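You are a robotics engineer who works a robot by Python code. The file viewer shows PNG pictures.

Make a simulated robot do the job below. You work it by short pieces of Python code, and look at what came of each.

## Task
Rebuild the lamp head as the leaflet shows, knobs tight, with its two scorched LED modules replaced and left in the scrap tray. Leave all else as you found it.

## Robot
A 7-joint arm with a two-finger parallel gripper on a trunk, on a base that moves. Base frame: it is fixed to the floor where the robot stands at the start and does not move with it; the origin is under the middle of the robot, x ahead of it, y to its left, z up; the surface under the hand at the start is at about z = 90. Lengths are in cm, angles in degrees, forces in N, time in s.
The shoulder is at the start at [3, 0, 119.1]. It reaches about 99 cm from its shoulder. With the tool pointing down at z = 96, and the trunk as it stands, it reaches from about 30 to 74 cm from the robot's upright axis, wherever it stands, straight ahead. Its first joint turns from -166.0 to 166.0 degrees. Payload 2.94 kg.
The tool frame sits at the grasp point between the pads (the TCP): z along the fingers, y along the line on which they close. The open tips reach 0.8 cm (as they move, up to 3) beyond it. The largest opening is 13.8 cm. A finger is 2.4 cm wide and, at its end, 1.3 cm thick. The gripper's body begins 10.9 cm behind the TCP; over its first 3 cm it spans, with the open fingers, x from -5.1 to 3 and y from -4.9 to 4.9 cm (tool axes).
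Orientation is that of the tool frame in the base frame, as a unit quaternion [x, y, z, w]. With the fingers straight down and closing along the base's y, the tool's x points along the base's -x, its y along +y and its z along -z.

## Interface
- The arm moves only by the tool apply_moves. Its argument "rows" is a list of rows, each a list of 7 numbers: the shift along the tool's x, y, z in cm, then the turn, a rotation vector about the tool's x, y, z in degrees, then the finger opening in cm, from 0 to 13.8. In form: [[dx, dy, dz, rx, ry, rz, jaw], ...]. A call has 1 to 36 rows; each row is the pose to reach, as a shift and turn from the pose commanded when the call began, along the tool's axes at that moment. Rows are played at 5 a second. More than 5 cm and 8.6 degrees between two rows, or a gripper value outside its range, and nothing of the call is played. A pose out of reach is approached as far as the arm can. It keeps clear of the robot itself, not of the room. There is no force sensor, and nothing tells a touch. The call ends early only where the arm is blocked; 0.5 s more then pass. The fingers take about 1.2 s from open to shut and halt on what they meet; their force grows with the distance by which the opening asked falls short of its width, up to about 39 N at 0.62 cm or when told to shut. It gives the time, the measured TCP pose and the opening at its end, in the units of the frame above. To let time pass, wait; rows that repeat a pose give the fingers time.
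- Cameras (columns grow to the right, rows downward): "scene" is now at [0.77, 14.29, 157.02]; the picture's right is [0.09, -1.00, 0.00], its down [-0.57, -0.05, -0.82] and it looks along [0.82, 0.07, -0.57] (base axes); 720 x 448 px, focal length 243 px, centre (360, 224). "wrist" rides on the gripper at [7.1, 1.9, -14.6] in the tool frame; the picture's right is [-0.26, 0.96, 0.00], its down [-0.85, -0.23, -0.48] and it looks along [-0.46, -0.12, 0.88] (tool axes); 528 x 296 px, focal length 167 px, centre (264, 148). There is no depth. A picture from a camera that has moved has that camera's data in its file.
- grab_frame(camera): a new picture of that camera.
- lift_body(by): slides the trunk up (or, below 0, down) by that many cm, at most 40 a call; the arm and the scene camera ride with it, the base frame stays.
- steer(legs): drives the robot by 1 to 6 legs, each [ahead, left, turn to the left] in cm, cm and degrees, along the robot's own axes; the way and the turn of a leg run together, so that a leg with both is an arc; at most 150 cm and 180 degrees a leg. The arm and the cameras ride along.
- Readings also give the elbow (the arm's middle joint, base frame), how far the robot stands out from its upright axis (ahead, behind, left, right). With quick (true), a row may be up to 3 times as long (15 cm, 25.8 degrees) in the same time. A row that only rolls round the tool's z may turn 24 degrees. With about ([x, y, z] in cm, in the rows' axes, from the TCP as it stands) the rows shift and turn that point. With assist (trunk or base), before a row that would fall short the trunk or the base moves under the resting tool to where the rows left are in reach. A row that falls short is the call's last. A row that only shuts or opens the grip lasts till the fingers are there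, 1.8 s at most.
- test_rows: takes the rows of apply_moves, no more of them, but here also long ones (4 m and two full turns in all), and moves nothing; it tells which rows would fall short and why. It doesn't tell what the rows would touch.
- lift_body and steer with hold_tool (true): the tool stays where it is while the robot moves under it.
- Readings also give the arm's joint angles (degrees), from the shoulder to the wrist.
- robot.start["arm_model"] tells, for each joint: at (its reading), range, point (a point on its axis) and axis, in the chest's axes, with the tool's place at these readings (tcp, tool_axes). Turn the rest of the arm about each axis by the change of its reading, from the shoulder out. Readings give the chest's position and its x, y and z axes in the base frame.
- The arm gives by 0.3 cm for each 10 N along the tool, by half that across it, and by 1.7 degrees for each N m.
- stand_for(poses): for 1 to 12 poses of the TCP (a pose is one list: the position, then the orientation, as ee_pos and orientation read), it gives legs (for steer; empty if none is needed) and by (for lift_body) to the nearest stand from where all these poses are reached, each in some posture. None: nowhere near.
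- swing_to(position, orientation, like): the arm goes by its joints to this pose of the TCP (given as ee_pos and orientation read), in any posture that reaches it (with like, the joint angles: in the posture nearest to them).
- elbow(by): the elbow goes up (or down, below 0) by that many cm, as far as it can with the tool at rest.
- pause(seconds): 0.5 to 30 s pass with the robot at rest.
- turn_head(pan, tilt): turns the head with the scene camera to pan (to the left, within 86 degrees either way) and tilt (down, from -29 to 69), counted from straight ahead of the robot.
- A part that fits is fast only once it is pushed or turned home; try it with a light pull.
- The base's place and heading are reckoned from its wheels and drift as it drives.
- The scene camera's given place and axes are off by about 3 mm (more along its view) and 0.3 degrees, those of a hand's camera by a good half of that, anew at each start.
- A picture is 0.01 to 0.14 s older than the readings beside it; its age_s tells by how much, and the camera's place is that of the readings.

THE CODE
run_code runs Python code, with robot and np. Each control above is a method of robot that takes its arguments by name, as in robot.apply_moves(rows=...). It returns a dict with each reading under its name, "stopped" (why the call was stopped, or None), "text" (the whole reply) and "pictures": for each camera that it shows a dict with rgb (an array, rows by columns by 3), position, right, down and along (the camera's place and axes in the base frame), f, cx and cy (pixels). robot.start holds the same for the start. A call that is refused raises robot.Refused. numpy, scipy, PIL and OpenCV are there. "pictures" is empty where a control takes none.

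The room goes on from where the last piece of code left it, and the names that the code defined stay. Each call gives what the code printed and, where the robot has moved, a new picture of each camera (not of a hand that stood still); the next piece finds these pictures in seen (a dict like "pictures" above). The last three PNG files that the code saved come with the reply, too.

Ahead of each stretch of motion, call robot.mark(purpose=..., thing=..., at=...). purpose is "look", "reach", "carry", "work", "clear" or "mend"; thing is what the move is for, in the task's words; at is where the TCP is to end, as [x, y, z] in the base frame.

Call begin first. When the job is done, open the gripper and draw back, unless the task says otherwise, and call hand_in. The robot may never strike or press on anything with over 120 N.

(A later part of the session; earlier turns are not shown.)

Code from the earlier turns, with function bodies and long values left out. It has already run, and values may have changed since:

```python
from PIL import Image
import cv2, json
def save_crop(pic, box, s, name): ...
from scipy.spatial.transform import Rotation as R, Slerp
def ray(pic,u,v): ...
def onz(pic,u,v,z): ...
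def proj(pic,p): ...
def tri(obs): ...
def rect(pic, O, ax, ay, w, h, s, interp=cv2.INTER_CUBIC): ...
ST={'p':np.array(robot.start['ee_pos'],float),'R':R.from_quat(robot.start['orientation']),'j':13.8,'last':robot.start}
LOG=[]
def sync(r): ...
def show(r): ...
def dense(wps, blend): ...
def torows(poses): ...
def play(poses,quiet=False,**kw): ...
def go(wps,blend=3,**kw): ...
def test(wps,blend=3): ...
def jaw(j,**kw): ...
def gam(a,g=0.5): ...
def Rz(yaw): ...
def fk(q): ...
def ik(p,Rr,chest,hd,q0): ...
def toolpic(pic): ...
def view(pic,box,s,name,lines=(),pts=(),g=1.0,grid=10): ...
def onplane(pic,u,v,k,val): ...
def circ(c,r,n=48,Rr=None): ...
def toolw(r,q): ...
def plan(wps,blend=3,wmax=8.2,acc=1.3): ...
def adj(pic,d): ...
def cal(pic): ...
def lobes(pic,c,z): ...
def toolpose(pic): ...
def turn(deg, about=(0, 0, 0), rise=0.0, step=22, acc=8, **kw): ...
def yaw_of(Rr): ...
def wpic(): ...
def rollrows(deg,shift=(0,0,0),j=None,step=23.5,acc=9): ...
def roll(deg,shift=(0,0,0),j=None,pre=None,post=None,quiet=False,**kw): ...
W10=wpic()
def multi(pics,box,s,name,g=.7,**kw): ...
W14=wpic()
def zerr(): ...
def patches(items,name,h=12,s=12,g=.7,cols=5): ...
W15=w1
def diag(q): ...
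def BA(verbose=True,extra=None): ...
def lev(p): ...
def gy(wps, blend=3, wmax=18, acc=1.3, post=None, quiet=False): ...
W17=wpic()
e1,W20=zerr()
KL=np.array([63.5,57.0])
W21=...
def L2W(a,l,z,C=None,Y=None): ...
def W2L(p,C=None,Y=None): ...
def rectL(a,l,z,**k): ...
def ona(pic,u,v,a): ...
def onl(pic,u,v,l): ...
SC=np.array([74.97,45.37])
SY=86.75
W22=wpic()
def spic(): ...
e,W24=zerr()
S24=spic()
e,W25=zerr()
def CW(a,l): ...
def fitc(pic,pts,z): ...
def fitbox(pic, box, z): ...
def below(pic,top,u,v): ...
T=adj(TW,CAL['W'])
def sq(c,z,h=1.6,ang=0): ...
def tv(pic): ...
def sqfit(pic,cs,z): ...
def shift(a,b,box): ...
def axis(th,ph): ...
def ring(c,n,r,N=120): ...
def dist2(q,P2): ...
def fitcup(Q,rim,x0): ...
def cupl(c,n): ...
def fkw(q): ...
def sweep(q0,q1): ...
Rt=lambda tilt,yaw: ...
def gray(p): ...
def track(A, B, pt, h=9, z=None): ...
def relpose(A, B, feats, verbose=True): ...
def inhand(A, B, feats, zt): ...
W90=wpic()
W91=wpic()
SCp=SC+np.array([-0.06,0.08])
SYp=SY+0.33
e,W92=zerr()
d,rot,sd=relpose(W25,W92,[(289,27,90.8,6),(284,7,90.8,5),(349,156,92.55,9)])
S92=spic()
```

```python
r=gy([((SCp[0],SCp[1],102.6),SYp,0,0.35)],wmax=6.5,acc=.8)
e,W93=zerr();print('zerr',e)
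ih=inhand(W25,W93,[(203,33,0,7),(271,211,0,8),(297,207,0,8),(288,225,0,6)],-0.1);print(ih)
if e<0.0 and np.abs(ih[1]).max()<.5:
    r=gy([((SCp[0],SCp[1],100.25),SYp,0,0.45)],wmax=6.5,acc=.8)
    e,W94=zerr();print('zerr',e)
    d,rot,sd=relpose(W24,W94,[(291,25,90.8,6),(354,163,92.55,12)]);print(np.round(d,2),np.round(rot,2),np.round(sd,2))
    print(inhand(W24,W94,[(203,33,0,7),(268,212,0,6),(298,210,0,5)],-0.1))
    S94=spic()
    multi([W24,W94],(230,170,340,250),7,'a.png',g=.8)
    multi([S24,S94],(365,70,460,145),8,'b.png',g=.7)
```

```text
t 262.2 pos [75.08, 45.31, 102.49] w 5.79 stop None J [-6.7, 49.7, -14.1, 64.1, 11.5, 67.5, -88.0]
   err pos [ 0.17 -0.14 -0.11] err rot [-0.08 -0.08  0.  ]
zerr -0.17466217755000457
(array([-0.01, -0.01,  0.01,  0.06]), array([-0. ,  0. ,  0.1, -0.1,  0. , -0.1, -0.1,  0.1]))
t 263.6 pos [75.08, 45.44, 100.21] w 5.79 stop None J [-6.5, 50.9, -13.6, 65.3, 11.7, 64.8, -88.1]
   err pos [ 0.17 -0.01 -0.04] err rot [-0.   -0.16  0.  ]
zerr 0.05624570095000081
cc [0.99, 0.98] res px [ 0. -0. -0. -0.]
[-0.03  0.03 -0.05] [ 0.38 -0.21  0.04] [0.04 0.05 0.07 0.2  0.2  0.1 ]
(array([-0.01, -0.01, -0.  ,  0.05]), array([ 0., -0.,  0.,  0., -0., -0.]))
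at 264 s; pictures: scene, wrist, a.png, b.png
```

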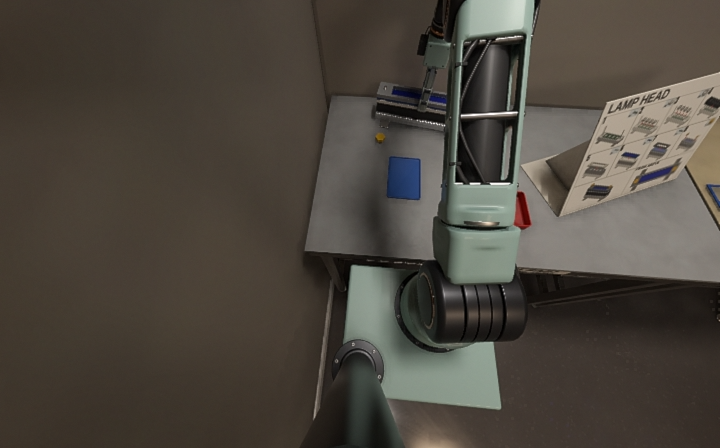

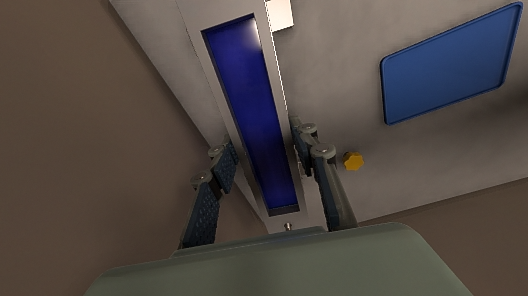

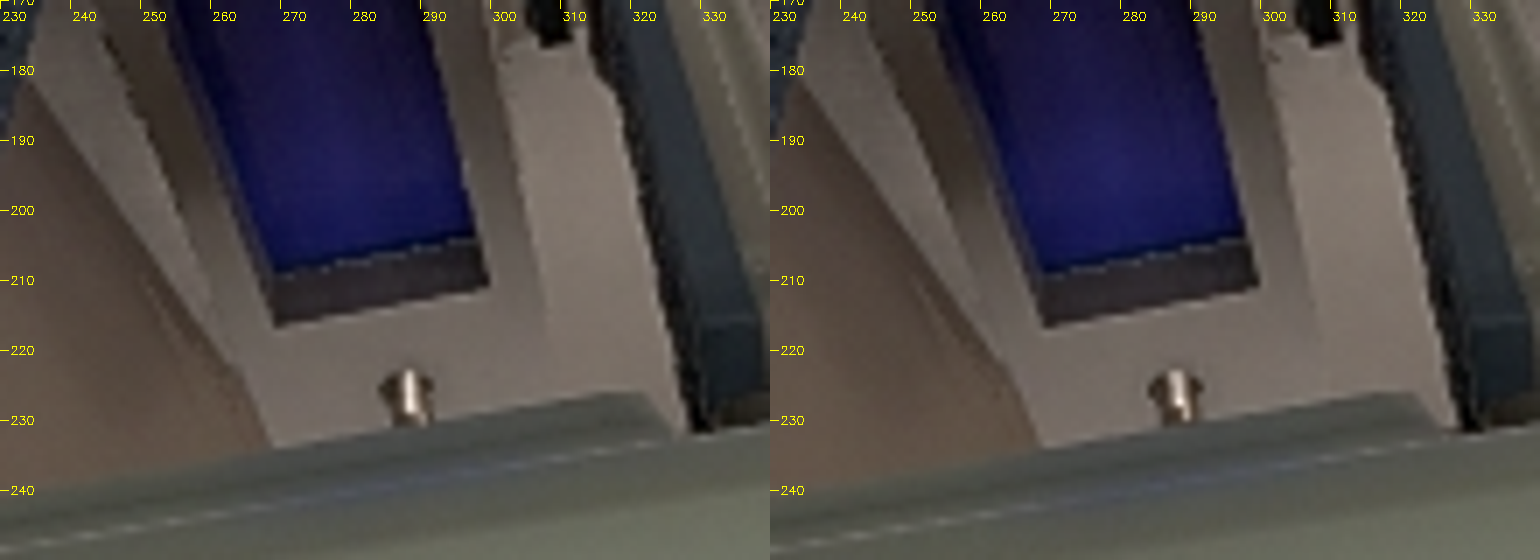

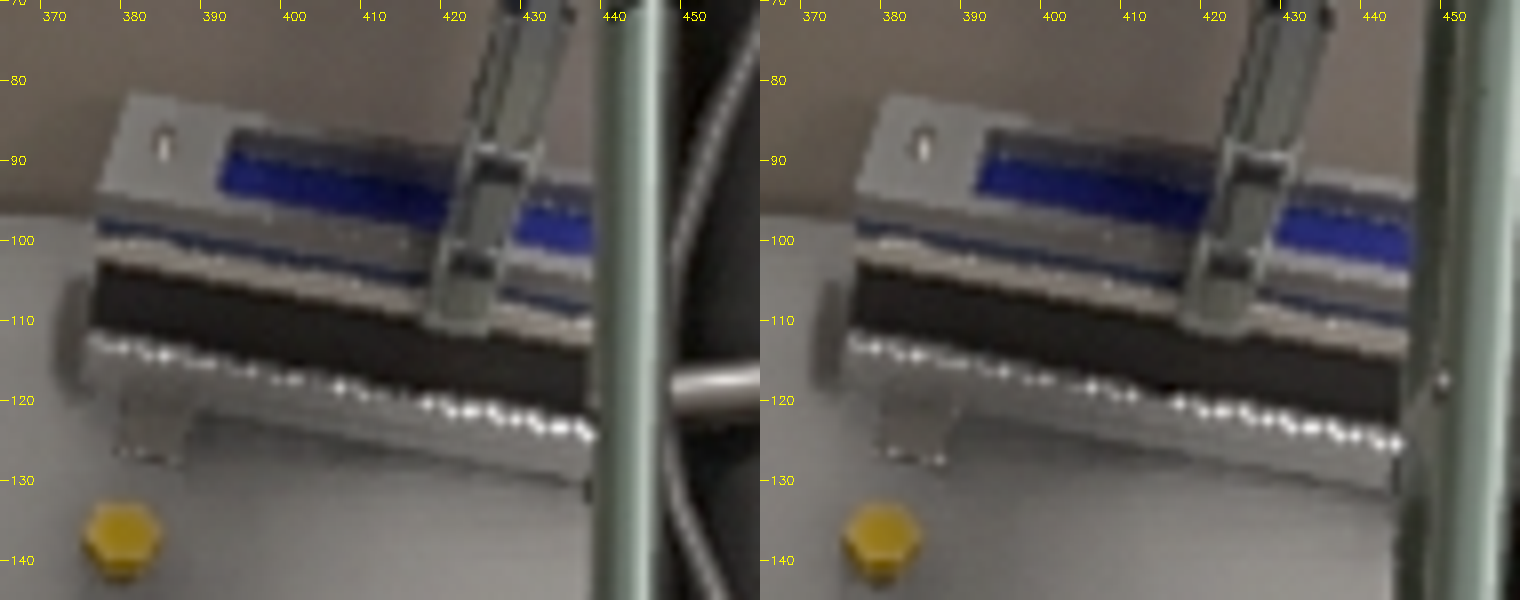

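```python
Q=cal(W94)
def knobtop(pic,c,z,name=None,half=2.6,N=260,g=.8):
    Q=cal(pic)
    xs=np.linspace(half,-half,N);ys=np.linspace(half,-half,N)
    P=np.stack([c[0]+xs[:,None]+0*ys[None,:],c[1]+0*xs[:,None]+ys[None,:],z+np.zeros((N,N))],-1)
    uv=proj(Q,P.reshape(-1,3)).reshape(N,N,2).astype(np.float32)-.5
    im=cv2.remap(gam(pic['rgb'],g),uv[...,0],uv[...,1],cv2.INTER_CUBIC)
    return im
ims=[knobtop(w,KL,92.55) for w in (W22,W24,W94,W90)]
ims=[cv2.resize(i,None,fx=1.5,fy=1.5) for i in ims]
for i in ims: cv2.drawMarker(i,(195,195),(255,0,0),cv2.MARKER_CROSS,20,1)
Image.fromarray(np.concatenate(ims,1)).save('a.png')
view(Q,(335,145,375,180),20,'b.png',g=.8,grid=5)
multi([W22,W17],(200,90,330,200),6,'c.png',g=.8)
```

```text
at 264 s; pictures: a.png, b.png, c.png
```

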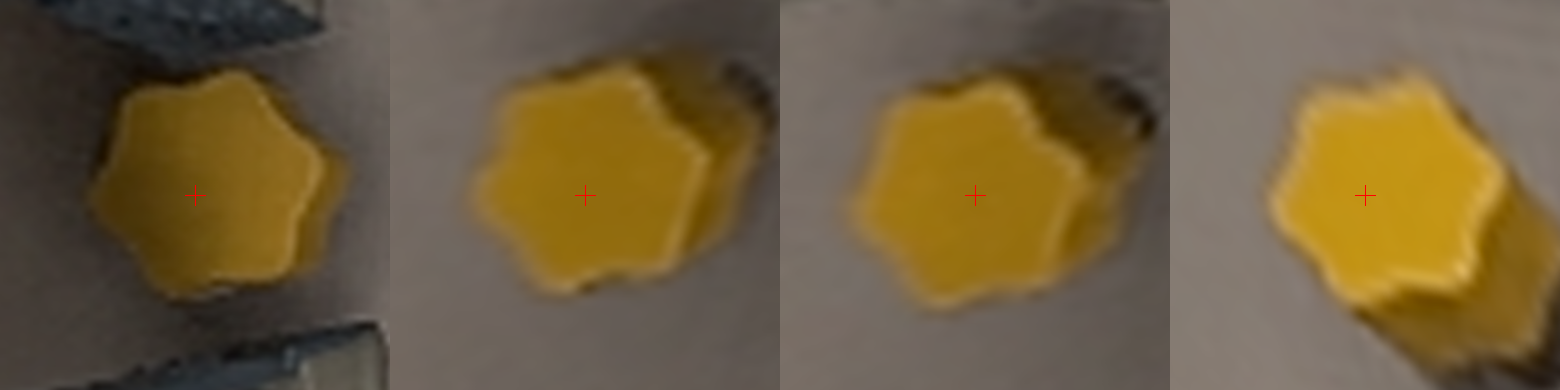

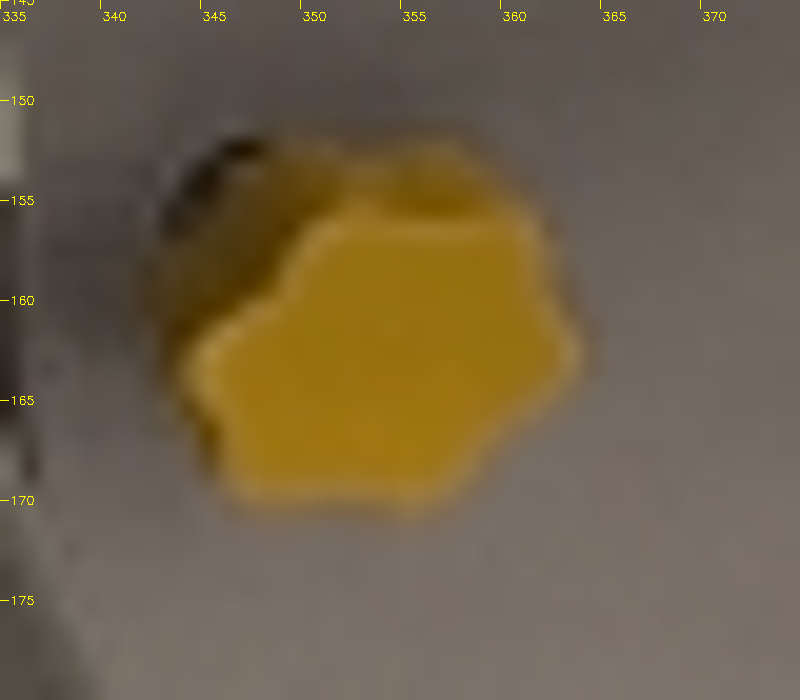

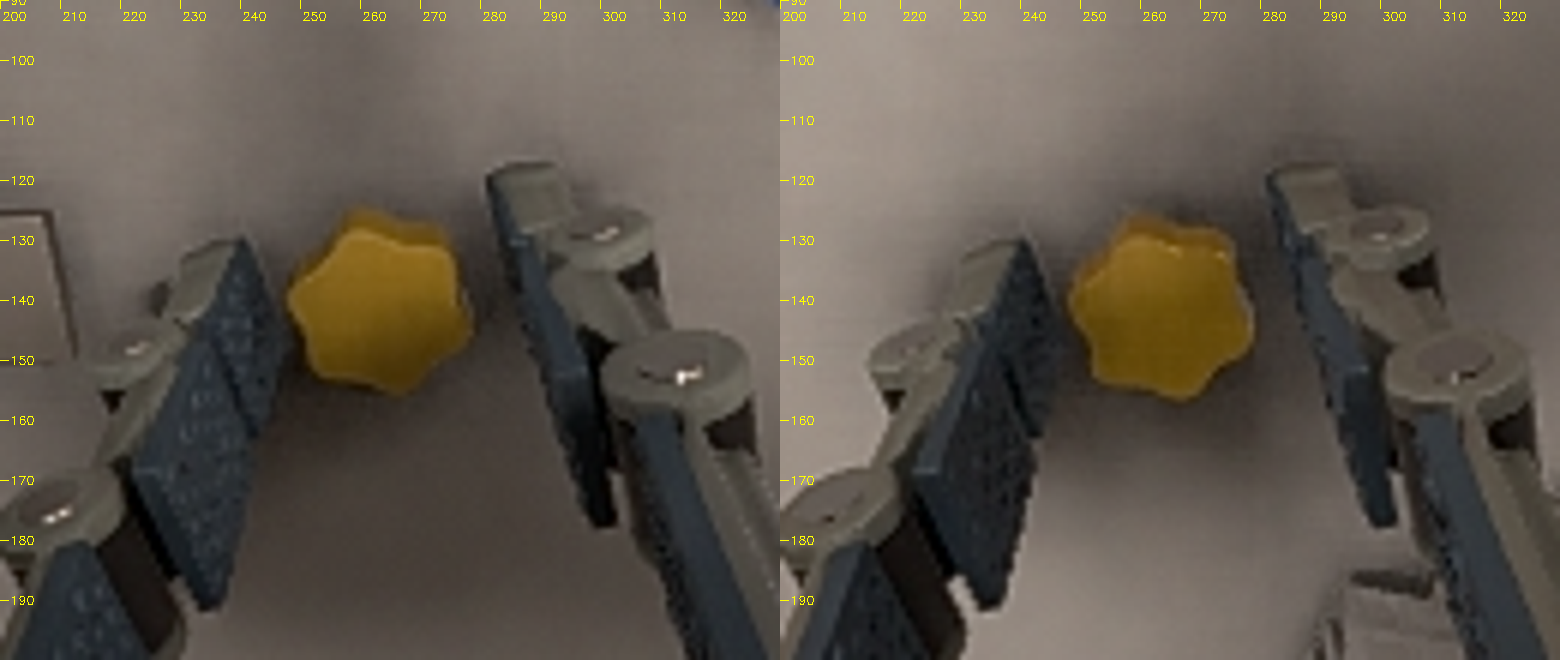

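```python
robot.mark(purpose='clear',thing='gasket, pane and bezel',at=[SCp[0],SCp[1],105])
r=jaw(7.4)
robot.mark(purpose='reach',thing='left yellow knob',at=[KL[0],KL[1],93.25])
r=gy([((SCp[0],SCp[1],106.2),SYp,7.4,2.5),((KL[0],KL[1],104.0),100,5.0,3.5),((KL[0],KL[1],96.0),100,5.0,2.6),((KL[0],KL[1],93.25),100,5.0,1.3)],blend=2.0,wmax=8.2)
W95=wpic();S95=spic()
multi([W22,W95],(200,90,330,200),6,'c.png',g=.8)
view(cal(S95),(360,60,520,160),8,'b.png',g=.7)
```

```text
t 264.4 pos [75.05, 45.38, 100.0] w 7.41 stop None J [-6.5, 51.1, -13.5, 65.3, 11.7, 64.7, -88.1]
   err pos [ 0.14 -0.07 -0.25] err rot [ 0.16 -0.17  0.  ]
t 267.5 pos [63.65, 57.02, 93.06] w 4.99 stop None J [-19.2, 44.0, -9.2, 91.8, 8.9, 45.2, -87.6]
   err pos [ 0.15  0.02 -0.19] err rot [-0.26  0.22 -0.18]
at 268 s; pictures: scene, wrist, c.png, b.png
```

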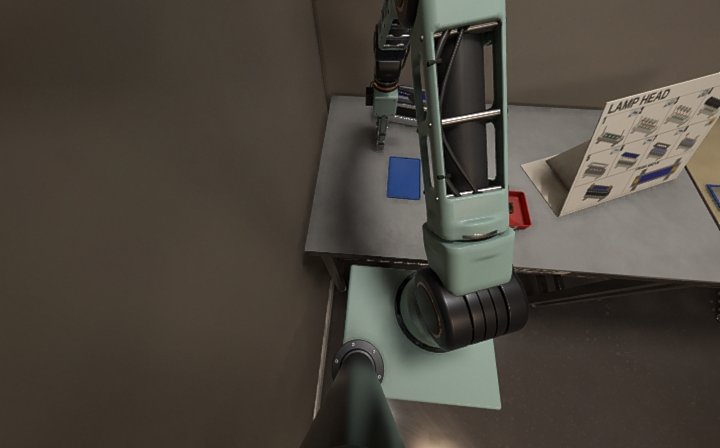

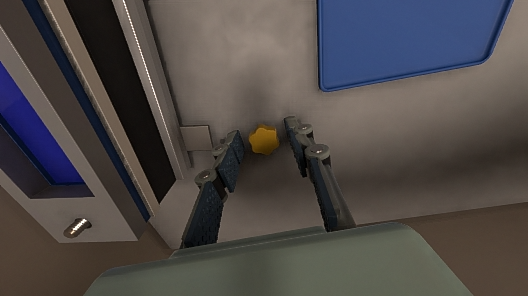

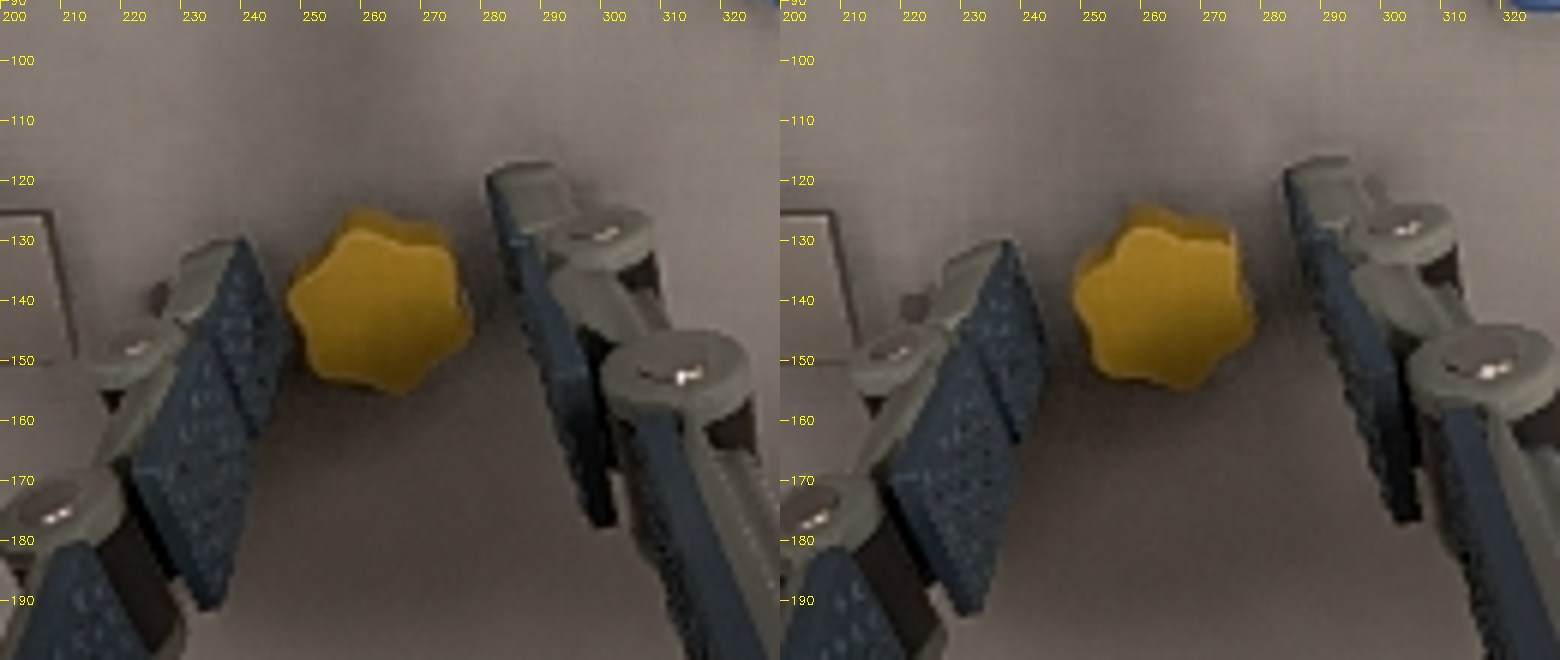

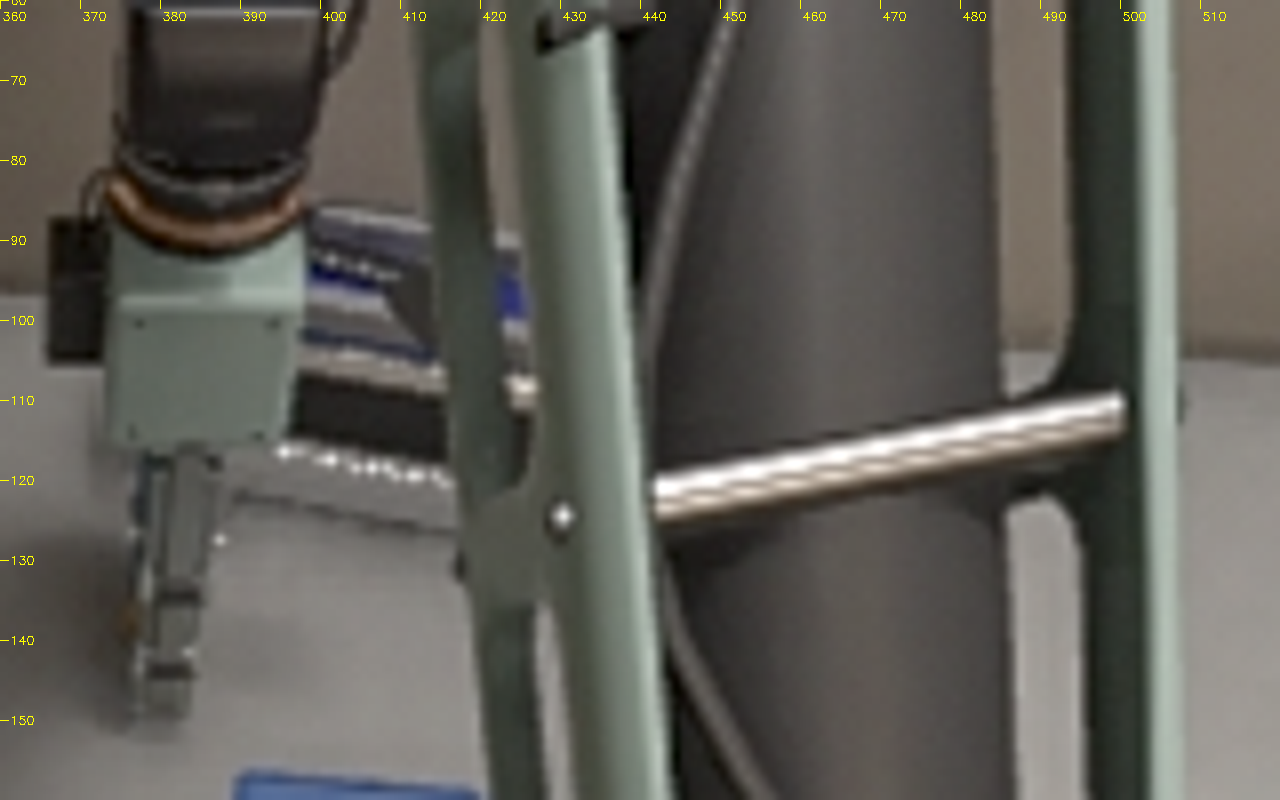

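```python
from scipy.ndimage import map_coordinates
def yel(pic):
    a=pic['rgb'].astype(np.float32);return (a[...,0]-a[...,2])/(a.sum(-1)+20)
def knobfit(pic,zt,show=None,x0=(0,0,0)):
    # silhouette of the knob's head (top face at zt, 1.3 deep) in the tool frame
    Y=yel(pic);box=(240,116,288,166)
    lo,hi=np.percentile(Y[box[1]:box[3],box[0]:box[2]],[30,92])
    M=np.clip((Y[box[1]:box[3],box[0]:box[2]]-lo)/(hi-lo),0,1);M=np.clip((M-.15)/.7,0,1)
    th=np.linspace(0,2*np.pi,120,endpoint=False);s=8
    def rend(x):
        im=np.zeros((M.shape[0]*s,M.shape[1]*s),np.uint8)
        r=x[3]+x[4]*np.cos(6*(th-np.radians(x[2])))
        for z in np.linspace(zt,zt+x[5],6):
            P=np.c_[x[0]+r*np.cos(th),x[1]+r*np.sin(th),z+0*th]
            q=(proj(T,P)-box[:2])*s-.5
            cv2.fillPoly(im,[np.round(q*16).astype(np.int32)],255,cv2.LINE_AA,4)
        return cv2.GaussianBlur(cv2.resize(im.astype(np.float32)/255,(M.shape[1],M.shape[0]),interpolation=cv2.INTER_AREA),(0,0),.8)
    from scipy.optimize import minimize
    f=lambda x:((rend([x[0],x[1],x[2]*20,x[3],x[4],1.3])-M)**2).sum()
    st=np.array([x0[0],x0[1],x0[2]/20,1.5,.1])
    s_=minimize(f,st,method='Nelder-Mead',options=dict(initial_simplex=np.vstack([st,st+np.eye(5)*.1]),xatol=1e-3,fatol=1e-2))
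    x=s_.x;return np.round([x[0],x[1],x[2]*20,x[3],x[4],s_.fun],3)
for n in ['W%d'%i for i in range(8,24)]+['W95']:
    if n in globals():
        w=globals()[n];p,Rr=toolpose(w)
        top=92.55 if p[2]<97 else None
        print(n,np.round(p,2),round(yaw_of(Rr),1),knobfit(w,p[2]-92.55 if p[2]<97 else 0.65))
```

```text
W8 [ 74.49  32.82 103.31] -214.0 [-0.06 -0.04  1.48  1.47  0.08 59.85]
W9 [ 74.49  32.74 103.4 ] -154.3 [ 0.04 -0.15  0.81  1.43  0.1  28.42]
W10 [ 74.36  32.83 103.34] -154.2 [ 0.08 -0.03  1.18  1.47  0.08 48.03]
W11 [ 74.38  32.85 103.45] -213.8 [ 0.08 -0.03  0.54  1.45  0.07 57.87]
W12 [ 74.38  32.85 103.45] -213.8 [ 0.07 -0.03  0.76  1.45  0.07 54.85]
W13 [ 74.25  32.82 103.54] -154.2 [ 0.08 -0.    2.34  1.45  0.07 36.85]
W14 [ 74.42  32.92 103.52] -213.8 [ 0.09 -0.02  0.28  1.45  0.08 53.78]
W15 [ 74.51  32.87 104.29] -214.1 [-0.02 -0.03  2.22  1.42  0.09 38.68]
W16 [64.84 25.85 93.19] 26.0 [-0.16 -0.07 -0.39  1.42  0.11 11.15]
W17 [64.68 25.88 92.93] 25.6 [-0.19 -0.03  1.63  1.42  0.11 11.06]
W18 [ 75.93  57.64 105.93] -93.4 [  1.26   0.21 -30.77   1.38  -0.17 171.75]
W19 [ 75.66  57.77 103.36] -92.6 [  0.58   0.01  -4.28   1.64   0.03 138.05]
W20 [ 75.64  57.92 103.5 ] -207.6 [ 0.13 -0.03  0.9   1.4   0.09 32.31]
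W21 [63.64 56.95 93.41] -259.8 [-0.14 -0.08 -1.04  1.43  0.09  7.26]
W22 [63.65 56.89 92.92] -259.8 [-0.07 -0.06 -0.42  1.44  0.12 16.11]
W23 [ 75.16  45.33 100.31] 87.0 [  0.41   0.39  11.45   0.    -0.   485.06]
W95 [63.76 57.09 93.06] -260.0 [-0.09  0.03 -1.58  1.44  0.11 11.54]
at 268 s; pictures: none, as the robot has not moved
```

```python
def hexline(x,y,zt,ang=0,r=1.56):
    th=np.radians(np.arange(0,361,60)+ang);return np.c_[x+r*np.cos(th),y+r*np.sin(th),zt+0*th]
def kview(w,zt,s=11,box=(240,118,286,164),g=.7):
    return view(dict(T,rgb=w['rgb']),box,s,None,pts=list(hexline(0,0,zt)[:6])+[np.array([0,0,zt])],g=g)
rows=[[(W10,.65),(W14,.45),(W15,.45)],[(W20,.45),(W21,.45),(W95,.51)]]
Image.fromarray(np.concatenate([np.concatenate([kview(w,z) for w,z in r_],1) for r_ in rows],0)).save('a.png')
print(T)
```

```text
{'position': array([  7.27,   2.03, -14.63]), 'right': array([-0.26,  0.96, -0.  ]), 'down': array([-0.85, -0.23, -0.48]), 'along': array([-0.46, -0.12,  0.88]), 'f': 167.0, 'cx': 264.0, 'cy': 148.0, 'age_s': 0.042, 'rgb': array([[[136, 124, 113],
        [137, 124, 113],
        [140, 126, 115],
        ...,
        [ 81,  66,  54],
        [ 81,  66,  56],
        [ 82,  67,  56]],

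       [[139, 126, 114],
        [138, 124, 113],
        [138, 124, 113],
        ...,
        [ 80,  66,  54],
        [ 82,  67,  56],
        [ 82,  66,  55]],

       [[138, 124, 112],
        [139, 126, 114],
        [138, 124, 113],
        ...,
        [ 80,  65,  54],
        [ 82,  66,  55],
        [ 83,  67,  56]],

       ...,

       [[ 89,  73,  63],
        [ 88,  72,  62],
        [ 88,  72,  61],
        ...,
        [ 67,  55,  43],
        [ 68,  56,  45],
        [ 68,  55,  44]],

       [[ 90,  73,  62],
        [ 88,  71,  61],
        [ 88,  72,  61],
        ...,
        [ 68,  55,  44],
        [ 68,  55,  44],
        [ 68,  56,  45]],

       [[ 89,  73,  62],
        [ 89,  72,  61],
        [ 89,  71,  61],
        ...,
        [ 68,  56,  45],
        [ 68,  56,  45],
        [ 68,  56,  44]]], shape=(296, 528, 3), dtype=uint8)}
at 268 s; pictures: a.png
```

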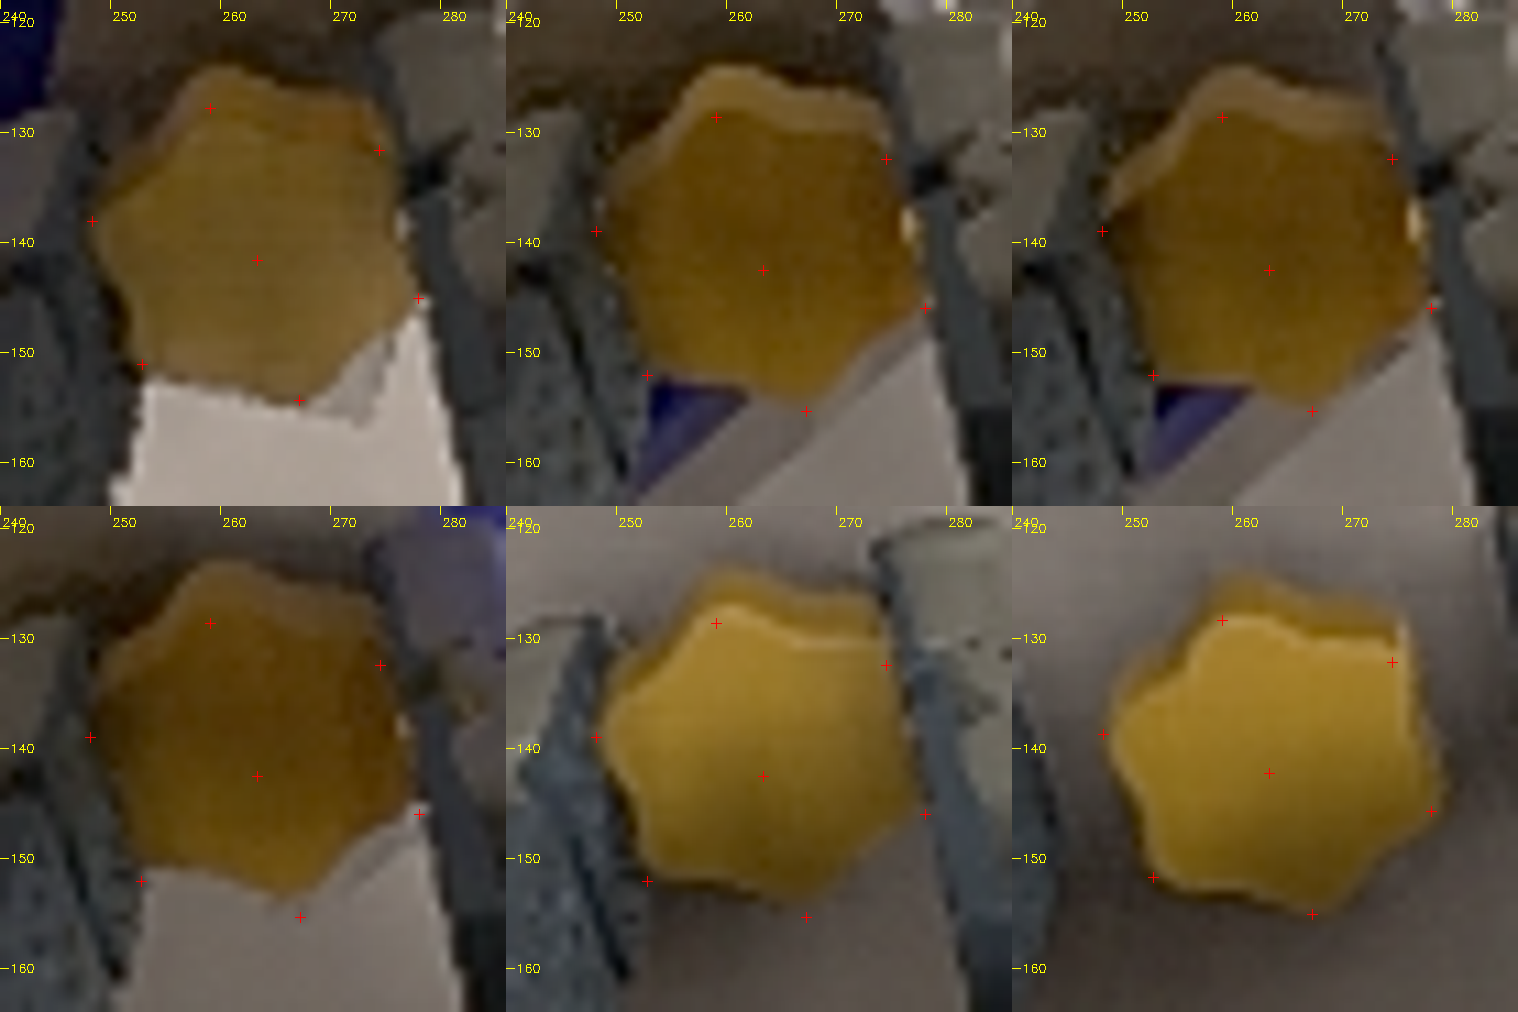

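```python
r=jaw(0)
W96=wpic()
print(r['width'])
SL=np.array([75.60,57.90]);SR=np.array([74.30,32.90])
if 2.7<r['width']<3.0:
    robot.mark(purpose='carry',thing='left yellow knob',at=[SL[0],SL[1],104.2])
    r=gy([((KL[0],KL[1],98),104,0,2.5),((65.5,57.1,106.6),122,0,3.2),((SL[0],SL[1],107),152,0,2.8),((SL[0],SL[1],105.3),152,0,0.9)],blend=1.5,wmax=8.2)
    W97=wpic();S97=spic()
    Image.fromarray(np.concatenate([kview(w,z) for w,z in [(W20,.45),(W96,.5),(W97,.5)]],1)).save('a.png')
    view(cal(S97),(360,50,430,120),12,'b.png',g=.7)
    multi([W20,W97],(130,0,400,296),2.6,'c.png',g=.7)
```

```text
t 268.5 pos [63.62, 57.0, 93.07] w 2.89 stop None J [-19.2, 43.9, -9.1, 92.2, 8.9, 44.7, -87.6]
   err pos [ 0.12  0.   -0.18] err rot [-0.09  0.07 -0.18]
2.89
t 271.6 pos [75.77, 57.9, 105.17] w 2.89 stop None J [-9.5, 53.9, 1.2, 50.3, -1.0, 75.6, -135.5]
   err pos [ 0.17  0.   -0.13] err rot [-0.03 -0.11 -0.02]
at 272 s; pictures: scene, wrist, a.png, b.png, c.png
```

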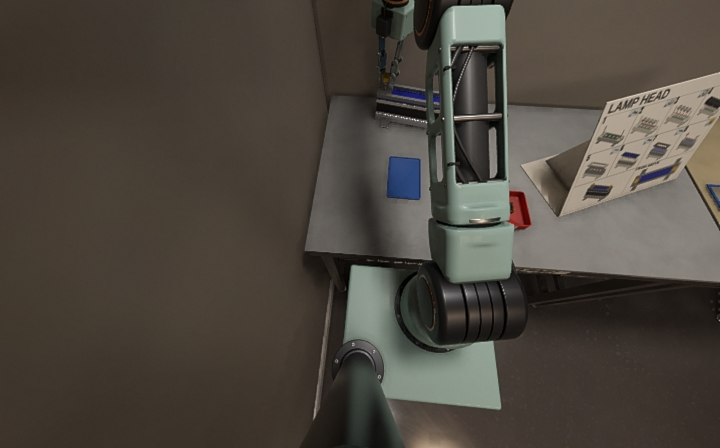

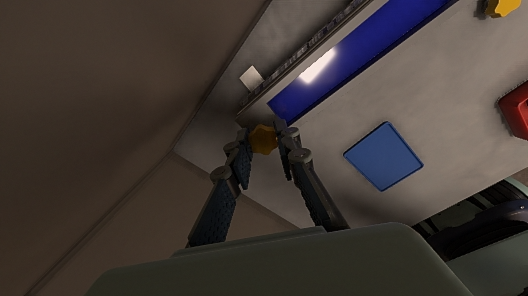

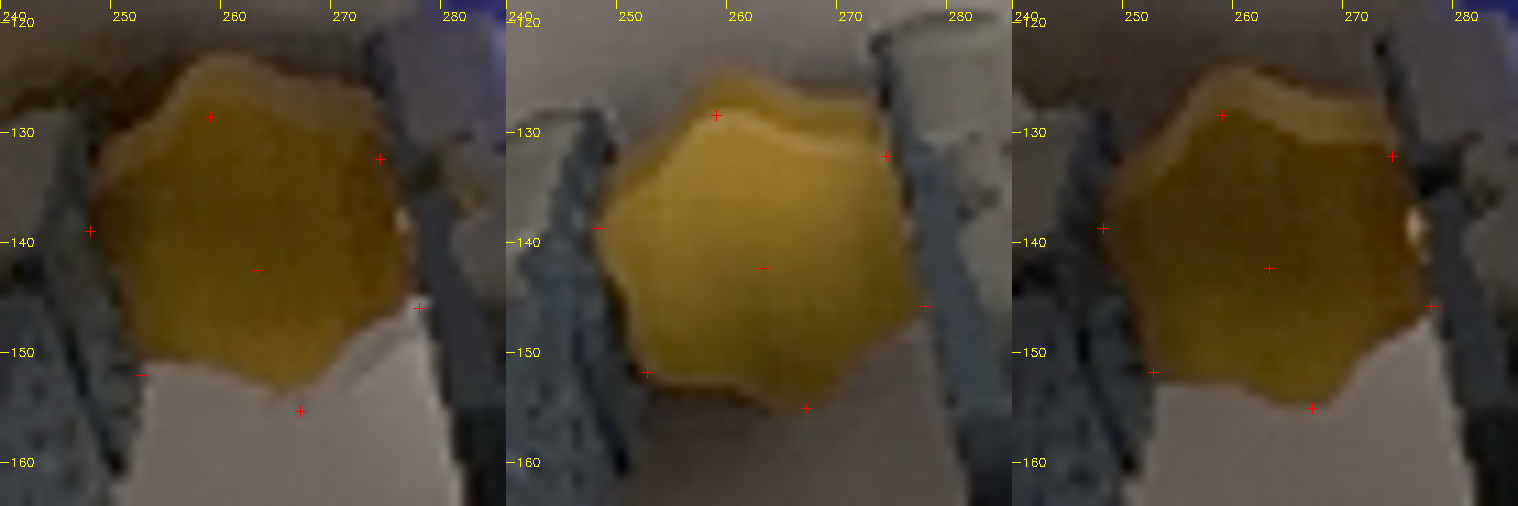

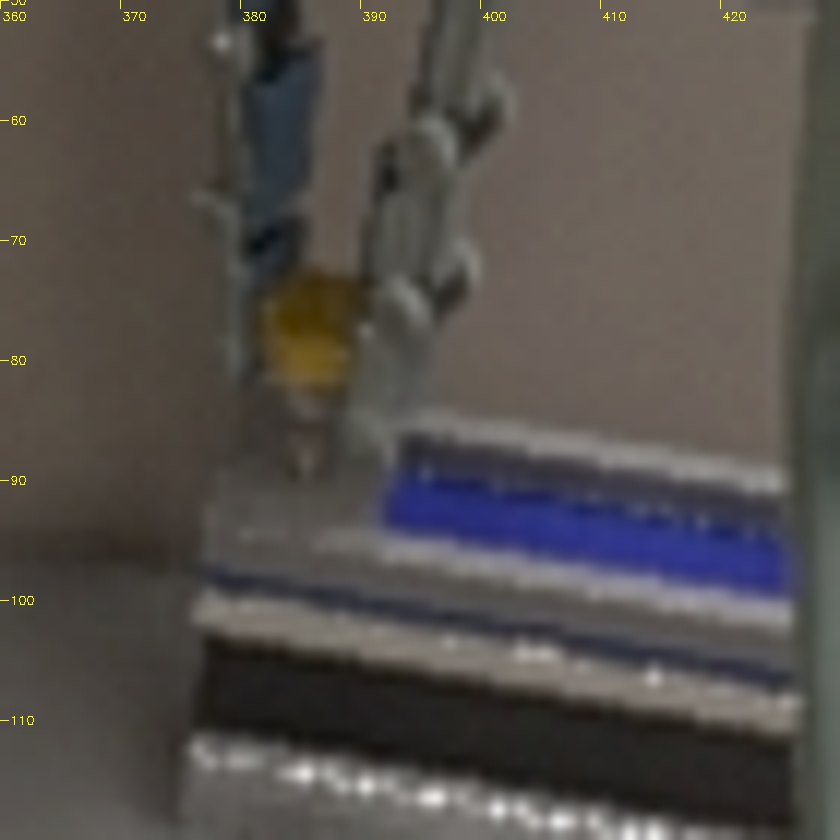

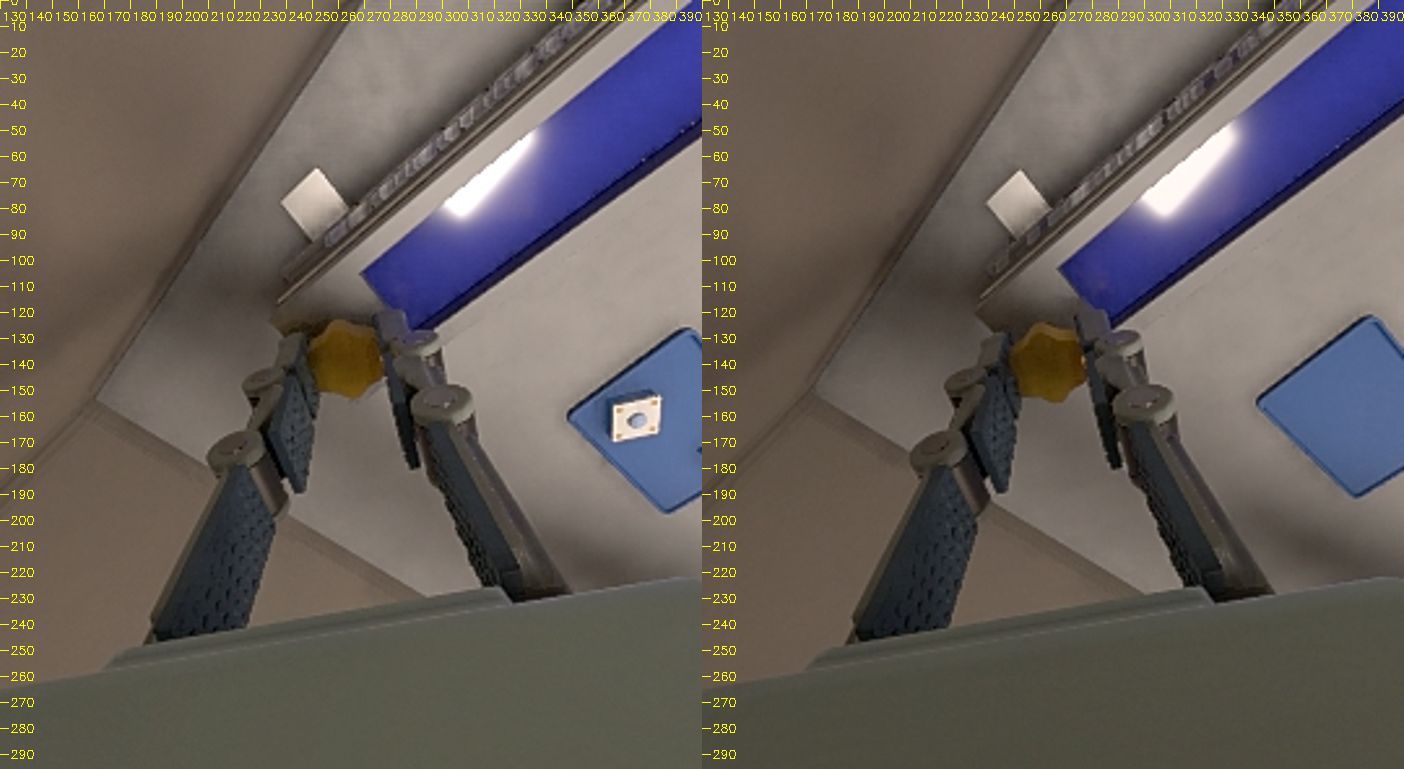

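```python
F20=[(251,72,90.8,9),(243,78,90.8,6),(270,104,100.36,5),(500,8,92.5,7)]
d,rot,sd=relpose(W20,W97,F20[:3]+[(168,153,90.25,7)]);print(np.round(d,2),np.round(rot,2),np.round(sd,2))
print(shift(W20,W97,(252,122,274,156)))
print(toolpose(W20)[0],toolpose(W97)[0])
for i,l in enumerate(LOG):
    if 102.8<l['ee_pos'][2]<106 and l['width']<4.5 and l['clock']<120: print(i,l['clock'],l['ee_pos'],round(yaw_of(R.from_quat(l['orientation'])),1),l['width'])
```

```text
cc [1.0, 1.0, 1.0, 0.93] res px [-0.1  0.  -0.1  0.1  0.2 -0.1 -0.  -0.1]
[ 0.03 -0.23  1.56] [ 0.52 -0.32 -0.59] [0.05 0.04 0.11 0.18 0.19 0.12]
[0.43 1.26 0.92]
[ 75.64  57.92 103.5 ] [ 75.82  57.75 105.04]
3 19.4 [74.48, 32.82, 103.27] -154.0 4.22
4 20.1 [74.47, 32.99, 103.25] -154.0 2.88
5 21.3 [74.54, 33.05, 103.22] -124.5 2.88
6 24.6 [74.49, 32.85, 103.3] -214.0 2.88
7 28.5 [74.41, 32.78, 103.38] -154.5 4.31
8 29.2 [74.38, 32.89, 103.34] -154.3 2.88
9 32.6 [74.32, 33.01, 103.5] -214.0 2.88
10 33.1 [74.32, 33.01, 103.5] -213.9 2.88
11 37.7 [74.32, 33.02, 103.53] -154.2 2.88
12 41.2 [74.43, 33.01, 103.66] -213.8 2.88
13 45.7 [74.44, 33.02, 103.7] -154.6 2.91
14 49.1 [74.31, 32.94, 103.86] -214.0 2.88
15 53.7 [74.35, 32.88, 103.74] -154.5 2.95
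16 57.1 [74.37, 32.77, 104.23] -213.9 2.88
19 66.4 [75.69, 57.66, 105.91] -93.5 4.43
20 68.1 [75.69, 57.89, 103.37] -92.7 2.86
21 71.3 [75.64, 57.96, 103.37] -207.5 2.86
22 75.5 [75.71, 57.89, 103.48] -87.6 2.86
23 78.4 [75.64, 57.97, 103.59] -207.4 2.86
24 82.5 [75.65, 57.98, 103.58] -87.5 2.86
25 85.3 [75.65, 57.93, 103.56] -207.4 2.86
26 89.4 [75.62, 57.96, 103.57] -87.7 2.86
27 92.2 [75.7, 57.87, 103.82] -207.4 2.86
28 96.3 [75.69, 57.87, 103.79] -87.7 2.86
29 99.1 [75.73, 57.84, 103.78] -207.4 2.86
30 103.3 [75.73, 57.81, 103.77] -87.7 2.86
31 106.9 [75.56, 57.82, 104.19] -207.7 2.86
32 107.7 [75.54, 57.99, 104.92] -207.7 2.86
at 272 s; pictures: none, as the robot has not moved
```

```python
SL2=SL+np.array([-0.02,0.12])
r=gy([((SL2[0],SL2[1],104.7),152,0,0.35),((SL2[0],SL2[1],103.7),152,0,0.3)],blend=0.1,wmax=8.2)
e,W98=zerr();print('zerr',e)
d,rot,sd=relpose(W20,W98,F20[:3]+[(168,153,90.25,7)]);print(np.round(d,2),np.round(rot,2),np.round(sd,2))
print(shift(W97,W98,(252,122,274,156)))
S98=spic()
Image.fromarray(np.concatenate([kview(w,z) for w,z in [(W20,.45),(W97,.5),(W98,.5)]],1)).save('a.png')
view(cal(S98),(360,50,430,120),12,'b.png',g=.7)
```

```text
t 273.0 pos [75.79, 57.91, 103.79] w 2.89 stop None J [-9.6, 54.7, 1.3, 51.2, -1.2, 74.1, -135.2]
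   err pos [ 0.21 -0.11  0.09] err rot [-0.11  0.03 -0.24]
zerr 0.05457898230000069
cc [1.0, 1.0, 1.0, 0.96] res px [-0.1  0.1 -0.1  0.1  0.3 -0.1 -0.  -0.1]
[ 0.02 -0.11  0.09] [ 0.32 -0.16 -0.57] [0.05 0.03 0.11 0.18 0.21 0.12]
[-0.12  0.47  0.9 ]
at 273 s; pictures: scene, wrist, a.png, b.png
```

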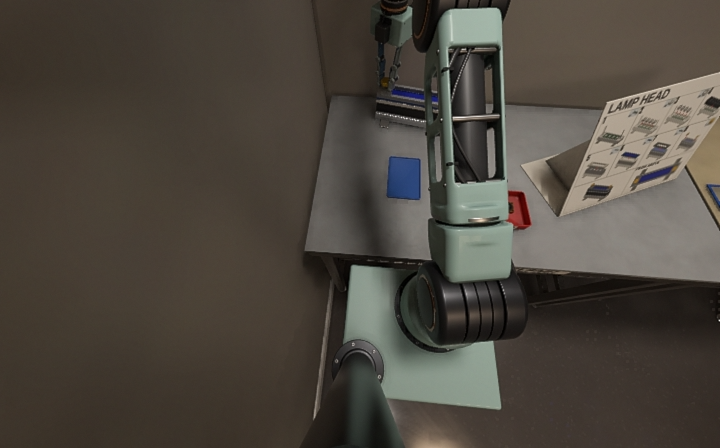

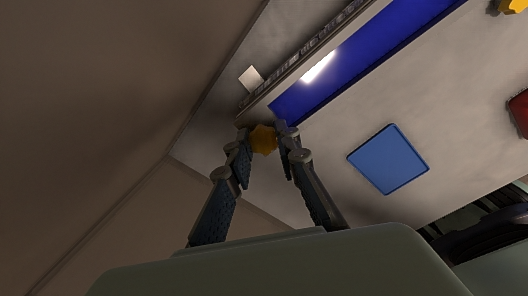

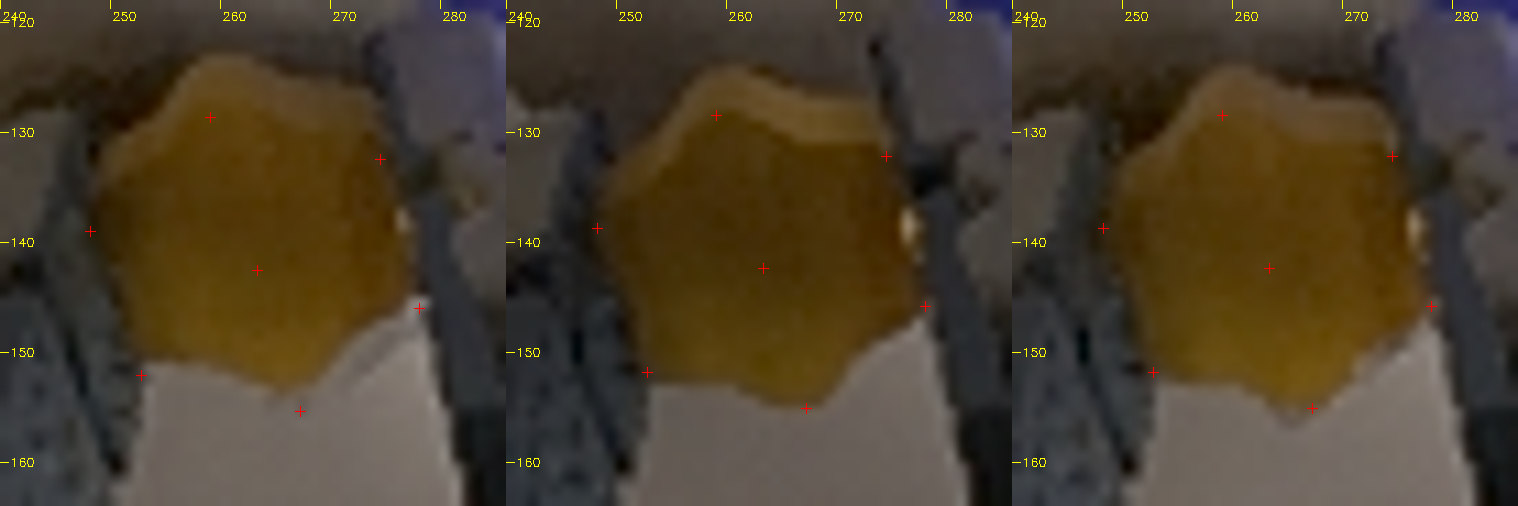

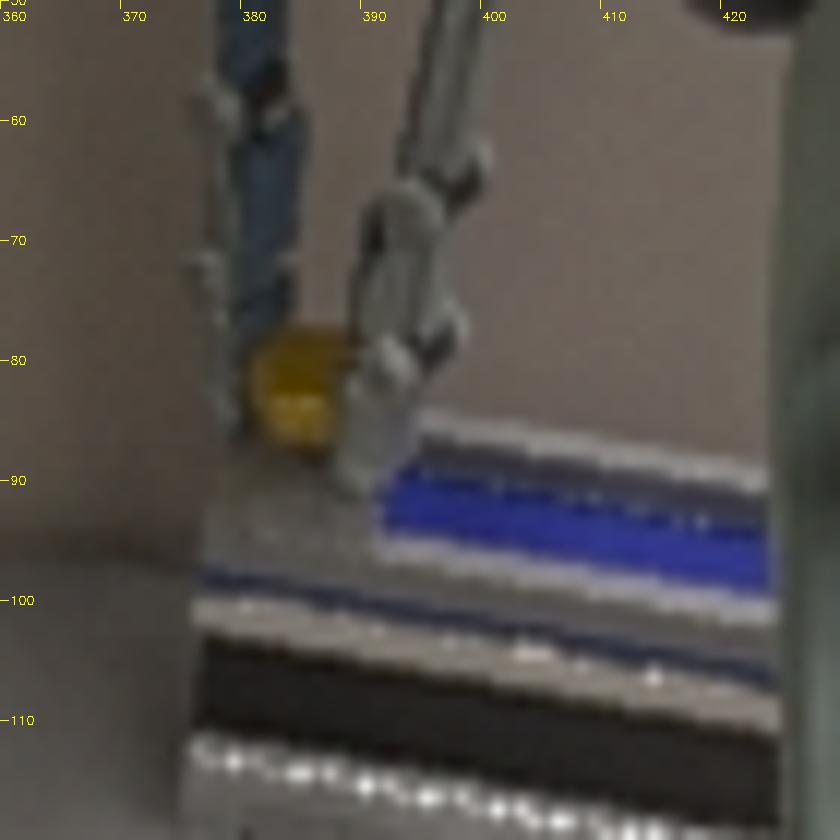

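```python
robot.mark(purpose='work',thing='left yellow knob',at=[SL2[0],SL2[1],103.3])
r=roll(-240,shift=(-0.05,-0.04,-0.09));ST['yaw']=-88
e,W99=zerr();print('zerr',e)
r=gy([((ST['p'][0],ST['p'][1],104.25),-88,0,0.35)])
e,W100=zerr();print('zerr pull',e)
print(shift(W99,W100,(252,122,274,156)))
Image.fromarray(np.concatenate([kview(w,z) for w,z in [(W98,.5),(W99,.5),(W100,.5)]],1)).save('a.png')
multi([W99,W100],(130,0,400,296),2.6,'c.png',g=.7)
```

```text
t 275.8 pos [75.72, 57.97, 103.58] w 2.89 stop None J [-26.6, 59.9, -40.9, 51.3, 35.2, 78.6, 89.6]
   err pos [ 0.19 -0.01 -0.03] err rot [-0.08 -0.08 -0.22]
zerr -0.023860782999989283
t 276.3 pos [75.72, 57.97, 103.58] w 2.89 stop None J [-26.7, 59.6, -40.9, 51.7, 35.1, 78.4, 89.5]
   err pos [ 0.19 -0.01 -0.67] err rot [-0.16 -0.   -0.22]
zerr pull -0.6622868744999977
[ 0.05 -0.08  1.  ]
at 276 s; pictures: scene, wrist, a.png, c.png
```

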